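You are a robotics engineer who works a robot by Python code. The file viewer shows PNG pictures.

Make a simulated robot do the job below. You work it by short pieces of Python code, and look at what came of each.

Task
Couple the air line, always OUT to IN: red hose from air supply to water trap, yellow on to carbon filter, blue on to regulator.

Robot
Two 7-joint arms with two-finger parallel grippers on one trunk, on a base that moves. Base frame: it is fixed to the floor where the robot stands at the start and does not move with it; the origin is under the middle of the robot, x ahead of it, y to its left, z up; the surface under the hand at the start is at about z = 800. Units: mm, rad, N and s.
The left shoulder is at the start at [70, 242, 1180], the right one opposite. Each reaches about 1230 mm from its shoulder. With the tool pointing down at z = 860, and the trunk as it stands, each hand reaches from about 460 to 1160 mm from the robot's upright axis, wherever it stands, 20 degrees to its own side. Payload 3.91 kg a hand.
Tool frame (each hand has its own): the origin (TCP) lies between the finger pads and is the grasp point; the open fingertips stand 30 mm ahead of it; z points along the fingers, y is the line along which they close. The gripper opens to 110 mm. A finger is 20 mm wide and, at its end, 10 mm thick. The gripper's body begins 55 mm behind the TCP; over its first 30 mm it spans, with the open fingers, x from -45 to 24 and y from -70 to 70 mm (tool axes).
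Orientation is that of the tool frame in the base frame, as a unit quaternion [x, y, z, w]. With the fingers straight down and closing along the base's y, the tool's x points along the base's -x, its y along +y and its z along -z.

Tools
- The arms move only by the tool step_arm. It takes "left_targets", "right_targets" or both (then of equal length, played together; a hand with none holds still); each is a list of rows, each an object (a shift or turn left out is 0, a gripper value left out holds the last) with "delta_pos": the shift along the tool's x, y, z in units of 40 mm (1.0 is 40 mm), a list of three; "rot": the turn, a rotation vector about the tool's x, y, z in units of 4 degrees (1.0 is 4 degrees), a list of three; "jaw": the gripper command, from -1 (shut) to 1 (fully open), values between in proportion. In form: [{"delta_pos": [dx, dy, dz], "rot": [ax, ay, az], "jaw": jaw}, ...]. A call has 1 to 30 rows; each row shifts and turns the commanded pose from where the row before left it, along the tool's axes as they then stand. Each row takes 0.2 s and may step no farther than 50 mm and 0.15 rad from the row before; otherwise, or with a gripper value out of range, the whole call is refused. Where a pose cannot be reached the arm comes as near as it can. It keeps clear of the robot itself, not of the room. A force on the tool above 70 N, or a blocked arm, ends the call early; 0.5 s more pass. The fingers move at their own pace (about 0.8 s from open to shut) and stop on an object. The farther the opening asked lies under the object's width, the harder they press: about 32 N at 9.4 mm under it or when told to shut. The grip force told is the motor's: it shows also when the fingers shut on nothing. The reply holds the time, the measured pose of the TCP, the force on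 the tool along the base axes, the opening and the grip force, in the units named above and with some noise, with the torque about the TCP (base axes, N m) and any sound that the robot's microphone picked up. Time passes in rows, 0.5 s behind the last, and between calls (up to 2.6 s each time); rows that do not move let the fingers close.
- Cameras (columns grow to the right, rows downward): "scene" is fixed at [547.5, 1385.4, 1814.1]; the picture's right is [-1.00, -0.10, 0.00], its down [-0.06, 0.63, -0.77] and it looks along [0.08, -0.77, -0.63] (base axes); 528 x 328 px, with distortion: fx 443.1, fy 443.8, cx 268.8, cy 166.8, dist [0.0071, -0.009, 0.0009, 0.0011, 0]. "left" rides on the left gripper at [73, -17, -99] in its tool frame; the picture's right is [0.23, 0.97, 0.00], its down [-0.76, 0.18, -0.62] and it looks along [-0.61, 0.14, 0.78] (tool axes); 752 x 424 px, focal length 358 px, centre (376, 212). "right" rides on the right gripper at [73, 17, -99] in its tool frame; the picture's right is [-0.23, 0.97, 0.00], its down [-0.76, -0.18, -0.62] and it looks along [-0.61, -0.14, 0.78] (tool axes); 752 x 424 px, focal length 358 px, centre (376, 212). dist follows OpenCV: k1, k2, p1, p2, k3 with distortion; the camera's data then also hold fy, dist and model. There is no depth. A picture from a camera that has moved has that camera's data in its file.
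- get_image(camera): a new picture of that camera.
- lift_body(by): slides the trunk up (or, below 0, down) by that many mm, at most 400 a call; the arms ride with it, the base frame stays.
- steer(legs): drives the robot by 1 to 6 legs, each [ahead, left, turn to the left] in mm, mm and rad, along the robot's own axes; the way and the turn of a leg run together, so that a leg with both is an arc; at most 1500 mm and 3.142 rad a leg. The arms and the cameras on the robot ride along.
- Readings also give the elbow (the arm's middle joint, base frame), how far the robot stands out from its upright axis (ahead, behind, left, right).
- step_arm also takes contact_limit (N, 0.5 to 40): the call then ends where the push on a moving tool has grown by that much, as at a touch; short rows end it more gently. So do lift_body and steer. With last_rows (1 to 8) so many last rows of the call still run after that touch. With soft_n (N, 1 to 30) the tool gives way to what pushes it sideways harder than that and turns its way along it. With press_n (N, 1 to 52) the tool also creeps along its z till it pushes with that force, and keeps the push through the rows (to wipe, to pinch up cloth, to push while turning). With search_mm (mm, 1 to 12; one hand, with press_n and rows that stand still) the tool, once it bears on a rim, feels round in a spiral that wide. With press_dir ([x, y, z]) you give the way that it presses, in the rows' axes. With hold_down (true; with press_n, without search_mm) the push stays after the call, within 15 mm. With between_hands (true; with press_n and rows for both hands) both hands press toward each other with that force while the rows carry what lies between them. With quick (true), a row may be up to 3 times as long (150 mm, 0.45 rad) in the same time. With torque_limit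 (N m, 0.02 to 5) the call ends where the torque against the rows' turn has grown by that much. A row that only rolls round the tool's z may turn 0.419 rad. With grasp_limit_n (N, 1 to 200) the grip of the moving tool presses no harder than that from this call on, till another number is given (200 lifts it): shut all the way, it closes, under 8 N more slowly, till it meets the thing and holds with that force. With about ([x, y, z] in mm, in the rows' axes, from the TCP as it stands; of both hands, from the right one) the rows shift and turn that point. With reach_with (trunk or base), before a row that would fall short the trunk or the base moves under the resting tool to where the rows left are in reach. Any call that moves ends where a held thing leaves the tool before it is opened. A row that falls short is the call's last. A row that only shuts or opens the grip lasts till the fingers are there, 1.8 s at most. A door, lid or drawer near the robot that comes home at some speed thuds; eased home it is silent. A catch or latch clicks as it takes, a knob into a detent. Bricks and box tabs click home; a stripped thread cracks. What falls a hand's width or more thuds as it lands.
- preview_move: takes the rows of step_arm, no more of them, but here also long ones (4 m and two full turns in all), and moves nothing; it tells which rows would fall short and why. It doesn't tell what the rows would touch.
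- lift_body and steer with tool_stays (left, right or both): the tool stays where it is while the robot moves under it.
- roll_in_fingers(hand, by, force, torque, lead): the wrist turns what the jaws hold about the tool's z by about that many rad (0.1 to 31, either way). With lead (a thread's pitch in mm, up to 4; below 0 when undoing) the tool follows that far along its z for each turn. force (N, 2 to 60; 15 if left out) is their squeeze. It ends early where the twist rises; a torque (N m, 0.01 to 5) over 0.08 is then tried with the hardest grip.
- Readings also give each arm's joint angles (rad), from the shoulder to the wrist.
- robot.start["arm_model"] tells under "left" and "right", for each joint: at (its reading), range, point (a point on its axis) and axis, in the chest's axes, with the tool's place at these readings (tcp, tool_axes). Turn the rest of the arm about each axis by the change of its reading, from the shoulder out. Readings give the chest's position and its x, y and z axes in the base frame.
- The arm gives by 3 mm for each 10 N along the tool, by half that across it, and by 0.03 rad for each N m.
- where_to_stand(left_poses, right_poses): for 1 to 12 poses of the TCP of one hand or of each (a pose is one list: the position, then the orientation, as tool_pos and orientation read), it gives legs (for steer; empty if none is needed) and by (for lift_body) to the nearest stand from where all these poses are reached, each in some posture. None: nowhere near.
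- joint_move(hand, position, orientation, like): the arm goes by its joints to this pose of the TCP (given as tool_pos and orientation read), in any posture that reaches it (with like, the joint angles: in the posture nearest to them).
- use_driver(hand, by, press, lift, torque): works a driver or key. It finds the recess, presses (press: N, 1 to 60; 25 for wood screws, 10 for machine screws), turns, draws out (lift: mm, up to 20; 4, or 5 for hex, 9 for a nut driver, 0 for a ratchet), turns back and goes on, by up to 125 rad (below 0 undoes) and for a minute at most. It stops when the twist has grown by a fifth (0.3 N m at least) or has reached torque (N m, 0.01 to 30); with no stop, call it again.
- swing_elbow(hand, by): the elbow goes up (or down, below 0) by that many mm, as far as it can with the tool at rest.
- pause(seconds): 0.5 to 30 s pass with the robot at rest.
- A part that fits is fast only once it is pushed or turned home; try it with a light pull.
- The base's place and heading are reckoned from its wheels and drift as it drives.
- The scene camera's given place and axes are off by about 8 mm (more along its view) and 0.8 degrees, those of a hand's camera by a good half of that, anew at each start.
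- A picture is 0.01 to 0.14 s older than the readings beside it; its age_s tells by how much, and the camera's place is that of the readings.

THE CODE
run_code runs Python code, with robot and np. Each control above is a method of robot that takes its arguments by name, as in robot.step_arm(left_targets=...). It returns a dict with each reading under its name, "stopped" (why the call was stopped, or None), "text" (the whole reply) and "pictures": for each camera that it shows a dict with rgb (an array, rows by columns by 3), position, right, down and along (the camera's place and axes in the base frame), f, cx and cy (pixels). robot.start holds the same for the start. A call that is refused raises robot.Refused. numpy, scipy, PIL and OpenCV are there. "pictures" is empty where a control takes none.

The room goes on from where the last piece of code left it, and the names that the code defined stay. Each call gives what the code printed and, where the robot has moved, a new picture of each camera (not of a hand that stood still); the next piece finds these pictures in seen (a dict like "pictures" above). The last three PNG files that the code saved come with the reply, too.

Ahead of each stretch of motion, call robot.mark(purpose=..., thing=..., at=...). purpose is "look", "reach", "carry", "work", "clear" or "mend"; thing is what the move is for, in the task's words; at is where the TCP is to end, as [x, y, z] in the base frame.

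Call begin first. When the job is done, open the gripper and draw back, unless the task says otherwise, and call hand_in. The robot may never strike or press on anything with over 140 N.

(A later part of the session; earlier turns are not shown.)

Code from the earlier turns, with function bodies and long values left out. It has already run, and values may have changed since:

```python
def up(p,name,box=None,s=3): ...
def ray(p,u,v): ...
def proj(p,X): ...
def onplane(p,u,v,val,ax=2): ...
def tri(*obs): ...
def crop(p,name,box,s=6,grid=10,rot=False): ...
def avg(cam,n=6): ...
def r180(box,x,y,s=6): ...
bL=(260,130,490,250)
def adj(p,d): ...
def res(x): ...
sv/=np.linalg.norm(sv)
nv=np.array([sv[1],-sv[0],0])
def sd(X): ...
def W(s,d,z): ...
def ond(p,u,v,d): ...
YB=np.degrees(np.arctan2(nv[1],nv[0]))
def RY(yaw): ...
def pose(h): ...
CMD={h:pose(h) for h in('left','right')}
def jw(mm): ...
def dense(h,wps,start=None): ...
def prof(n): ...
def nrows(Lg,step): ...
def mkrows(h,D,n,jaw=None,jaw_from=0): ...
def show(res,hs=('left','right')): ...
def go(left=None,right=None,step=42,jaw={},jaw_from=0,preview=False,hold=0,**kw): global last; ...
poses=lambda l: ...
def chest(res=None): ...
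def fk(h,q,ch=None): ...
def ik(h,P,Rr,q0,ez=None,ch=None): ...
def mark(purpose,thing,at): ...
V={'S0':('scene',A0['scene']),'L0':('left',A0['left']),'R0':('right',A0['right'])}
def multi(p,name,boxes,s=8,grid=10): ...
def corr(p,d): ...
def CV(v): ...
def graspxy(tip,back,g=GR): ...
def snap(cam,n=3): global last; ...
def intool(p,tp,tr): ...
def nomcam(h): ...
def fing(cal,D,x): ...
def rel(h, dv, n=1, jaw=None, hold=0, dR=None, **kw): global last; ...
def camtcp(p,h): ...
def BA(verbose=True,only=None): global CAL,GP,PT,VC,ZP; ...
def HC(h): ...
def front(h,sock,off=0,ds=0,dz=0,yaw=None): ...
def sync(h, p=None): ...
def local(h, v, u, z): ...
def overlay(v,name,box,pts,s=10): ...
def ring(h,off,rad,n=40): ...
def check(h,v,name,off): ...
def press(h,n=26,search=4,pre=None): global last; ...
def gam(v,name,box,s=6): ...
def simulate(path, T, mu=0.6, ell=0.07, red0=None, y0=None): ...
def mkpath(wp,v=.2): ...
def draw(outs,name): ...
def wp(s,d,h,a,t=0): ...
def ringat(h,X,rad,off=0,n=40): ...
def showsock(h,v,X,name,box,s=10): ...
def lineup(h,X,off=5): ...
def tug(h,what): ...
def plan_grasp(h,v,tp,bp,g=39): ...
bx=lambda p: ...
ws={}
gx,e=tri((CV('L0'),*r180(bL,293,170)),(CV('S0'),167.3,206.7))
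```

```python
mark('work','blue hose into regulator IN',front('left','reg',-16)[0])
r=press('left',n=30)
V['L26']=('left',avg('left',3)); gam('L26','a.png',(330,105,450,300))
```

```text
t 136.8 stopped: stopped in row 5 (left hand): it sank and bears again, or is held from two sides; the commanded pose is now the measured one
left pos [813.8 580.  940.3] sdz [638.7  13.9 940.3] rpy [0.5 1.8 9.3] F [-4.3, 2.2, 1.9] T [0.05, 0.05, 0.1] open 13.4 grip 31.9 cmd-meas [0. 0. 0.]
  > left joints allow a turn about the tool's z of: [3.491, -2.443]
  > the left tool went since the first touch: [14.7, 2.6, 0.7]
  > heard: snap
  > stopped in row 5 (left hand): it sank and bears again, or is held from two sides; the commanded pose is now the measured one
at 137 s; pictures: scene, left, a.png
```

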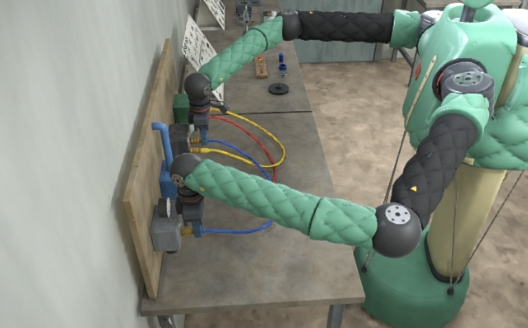

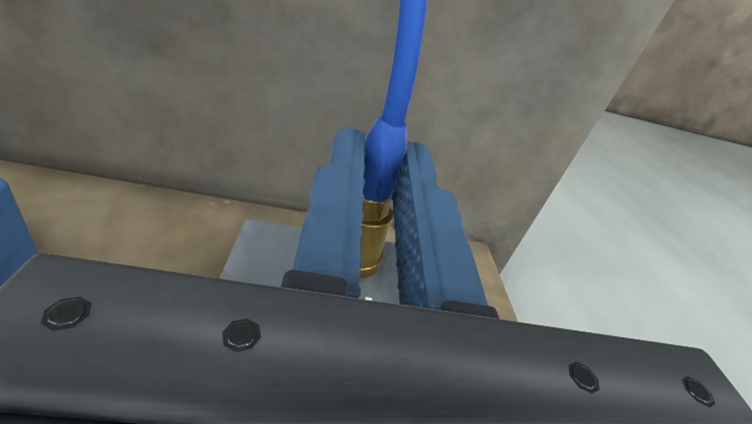

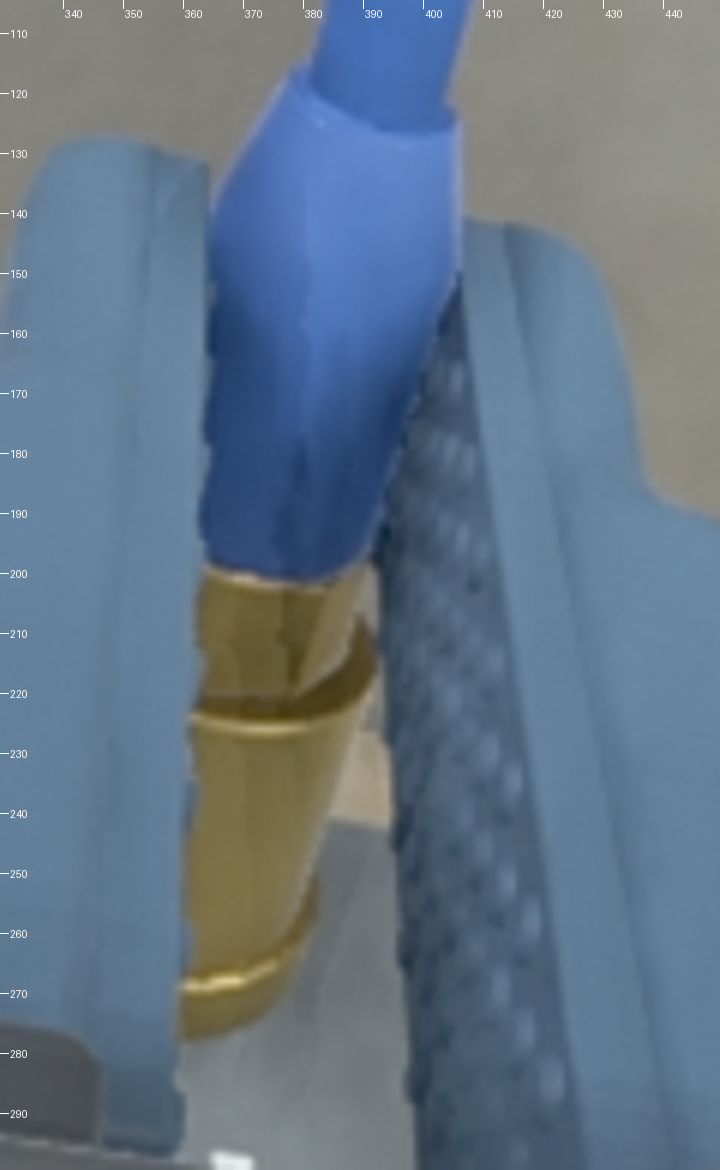

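```python
r=tug('left','blue hose: light pull at regulator IN')
```

```text
t 138.1 stopped: stopped in row 4 (left hand): the force on the tool changed by as much as was asked; the commanded pose now lies on the row's line, as far along as the tool got
left pos [813.5 580.1 940.2] sdz [638.9  14.2 940.2] rpy [0.5 1.6 9.2] F [3.4, -0.1, -1.7] T [0.01, -0.08, 0.03] open 13.4 grip 32.1 cmd-meas [0. 0. 0.]
  > left joints allow a turn about the tool's z of: [3.491, -2.443]
  > stopped in row 4 (left hand): the force on the tool changed by as much as was asked; the commanded pose now lies on the row's line, as far along as the tool got
at 138 s; pictures: scene
```

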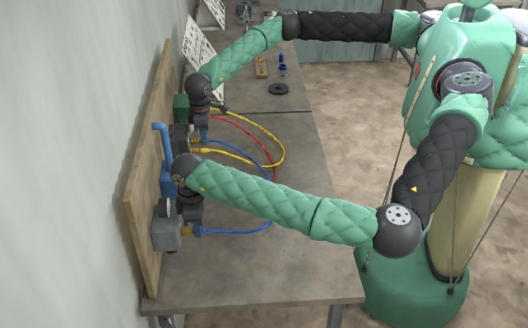

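```python
mark('clear','blue hose',W(600,160,1110))
last=robot.step_arm(left_targets=[{'jaw':jw(30)}],right_targets=[{'jaw':jw(30)}])
for h in CMD: CMD[h]=pose(h)
go(left=[(W(639,22,990),RY(YB)),(W(590,160,1110),RY(YB))],right=[(W(211,22,990),RY(YB)),(W(150,160,1110),RY(YB))],step=34,jaw={'left':1,'right':1},jaw_from=3)
V['L27']=('left',avg('left',4)); V['R27']=('right',avg('right',4)); V['S27']=('scene',avg('scene',4))
crop(V['L27'][1],'a.png',(180,90,560,300),4,rot=True); crop(V['R27'][1],'b.png',(220,90,600,300),4,rot=True); crop(V['S27'][1],'c.png',(140,20,380,310),4)
```

```text
t 142.3 stopped: None
left pos [ 676.   507.8 1108.8] sdz [ 590.2  161.7 1108.8] rpy [-0.  -0.1  9.3] F [0.0, -0.1, -0.7] T [-0.01, -0.02, 0.0] open 109.9 grip 0.1 cmd-meas [1.8 0.1 1.2]
right pos [ 750.    73.7 1109.5] sdz [ 149.9  160.3 1109.5] rpy [ 0.4 -0.3  9.4] F [0.8, 0.7, -0.5] T [0.02, -0.04, -0.01] open 109.7 grip 0.1 cmd-meas [0.3 0.2 0.5]
  > left joints allow a turn about the tool's z of: [3.665, -2.094]
  > right joints allow a turn about the tool's z of: [5.411, -0.873]
at 142 s; pictures: scene, right, left, a.png, b.png, c.png
```

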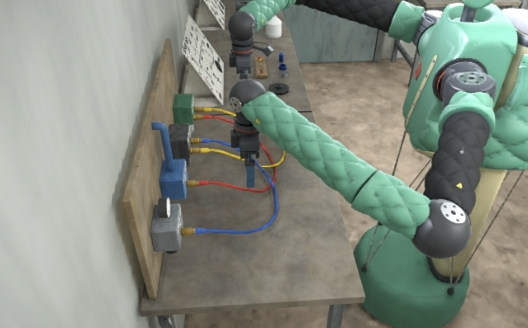

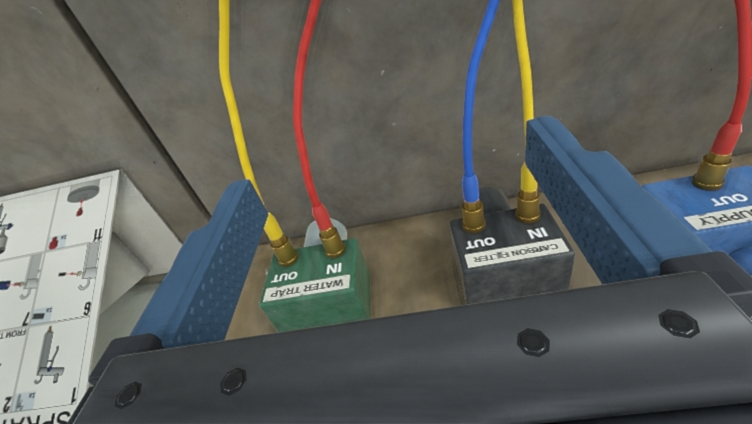

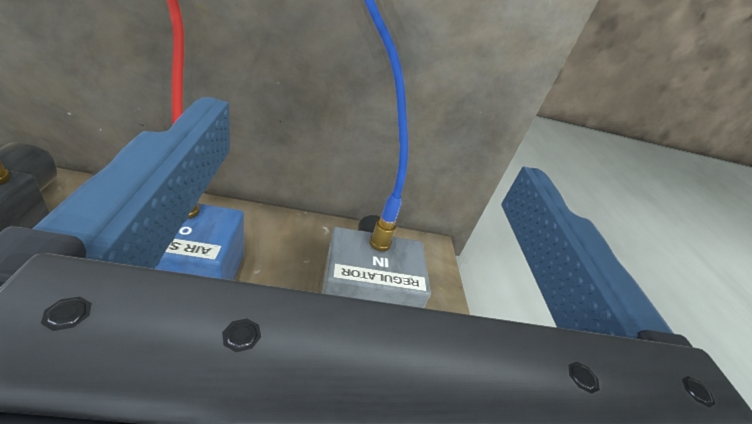

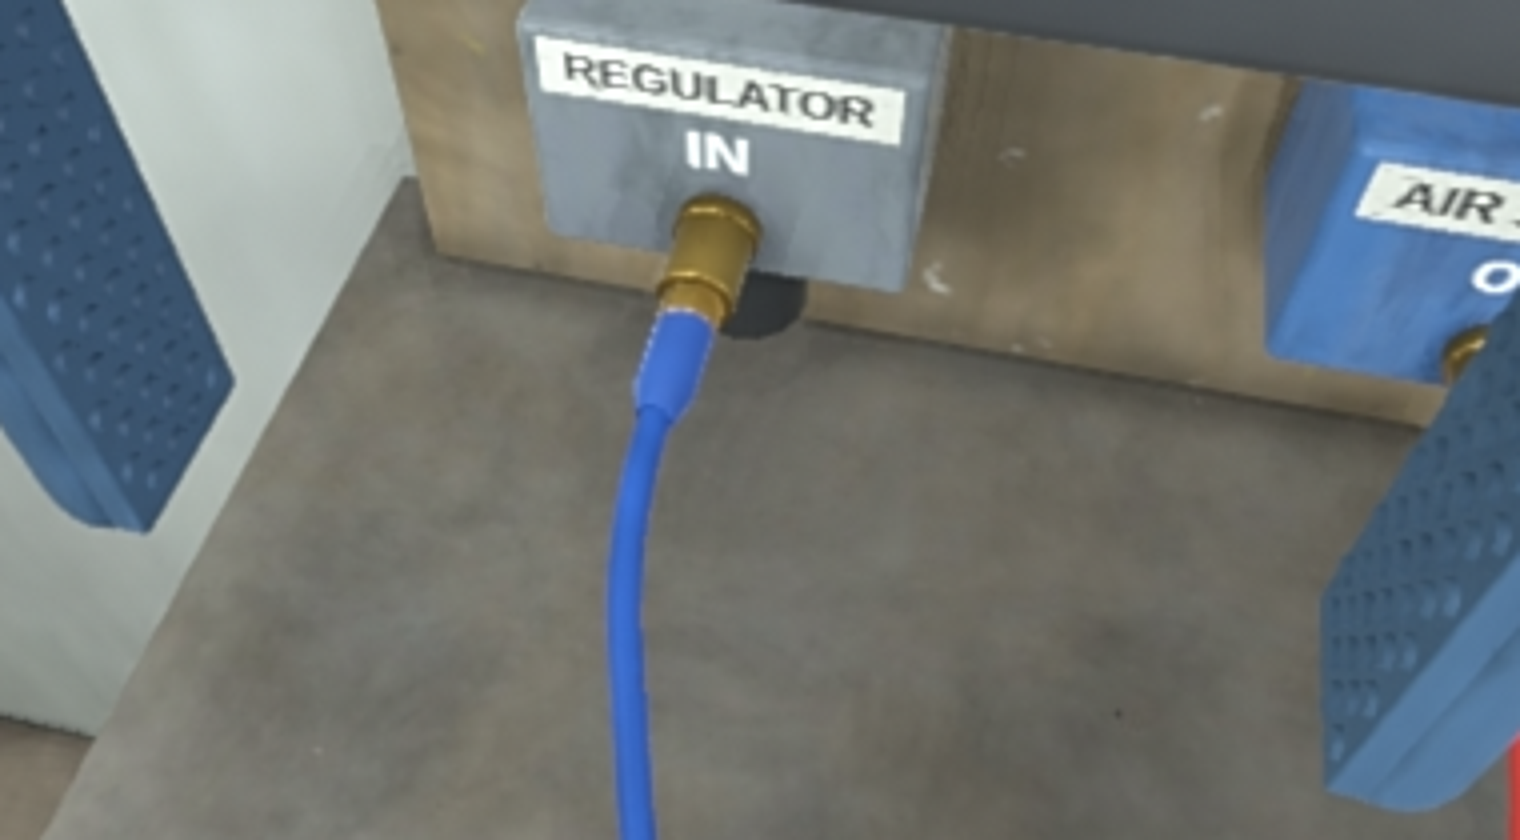

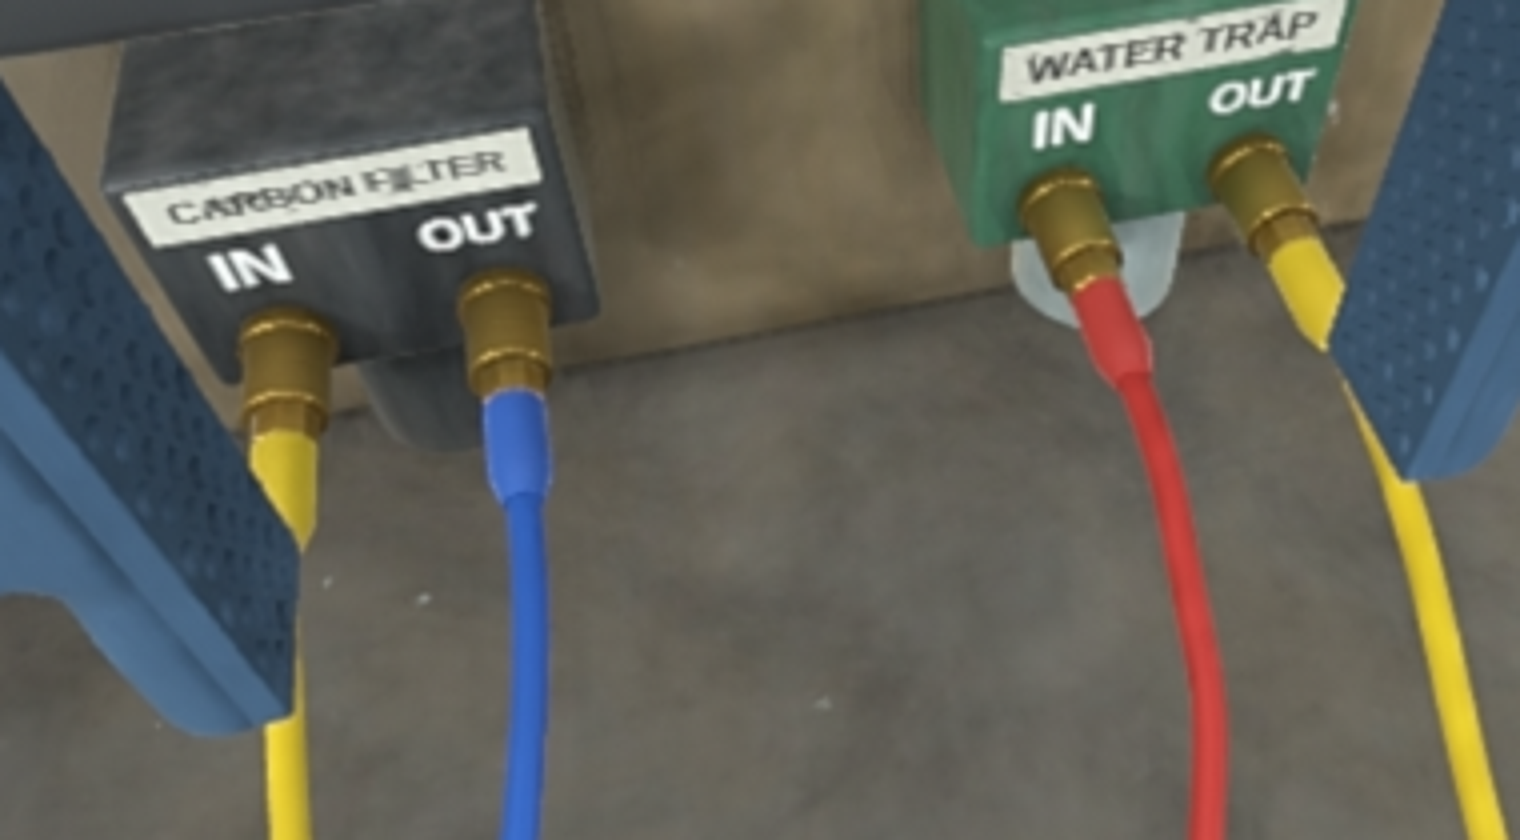

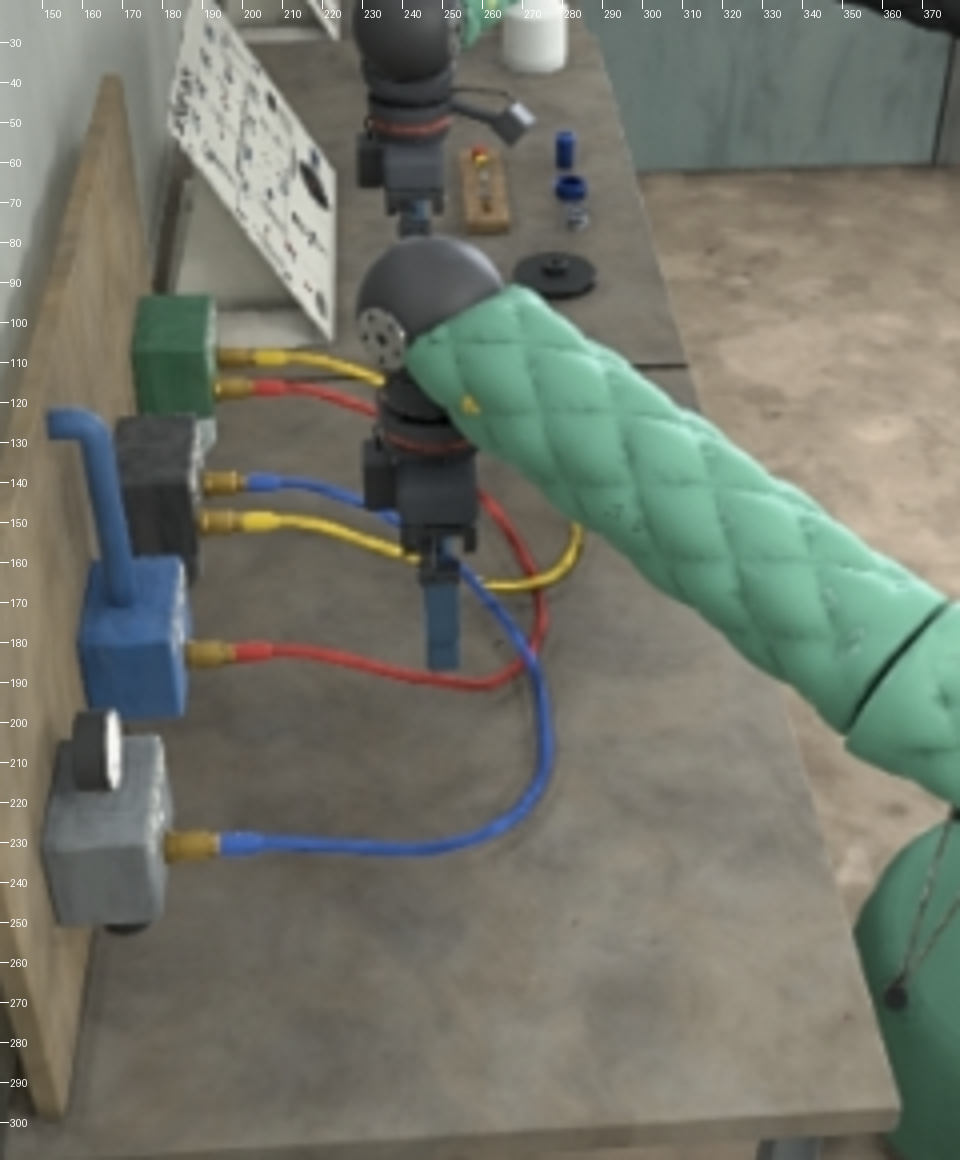

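Request:
hand_in()

```text
Handed in.
```

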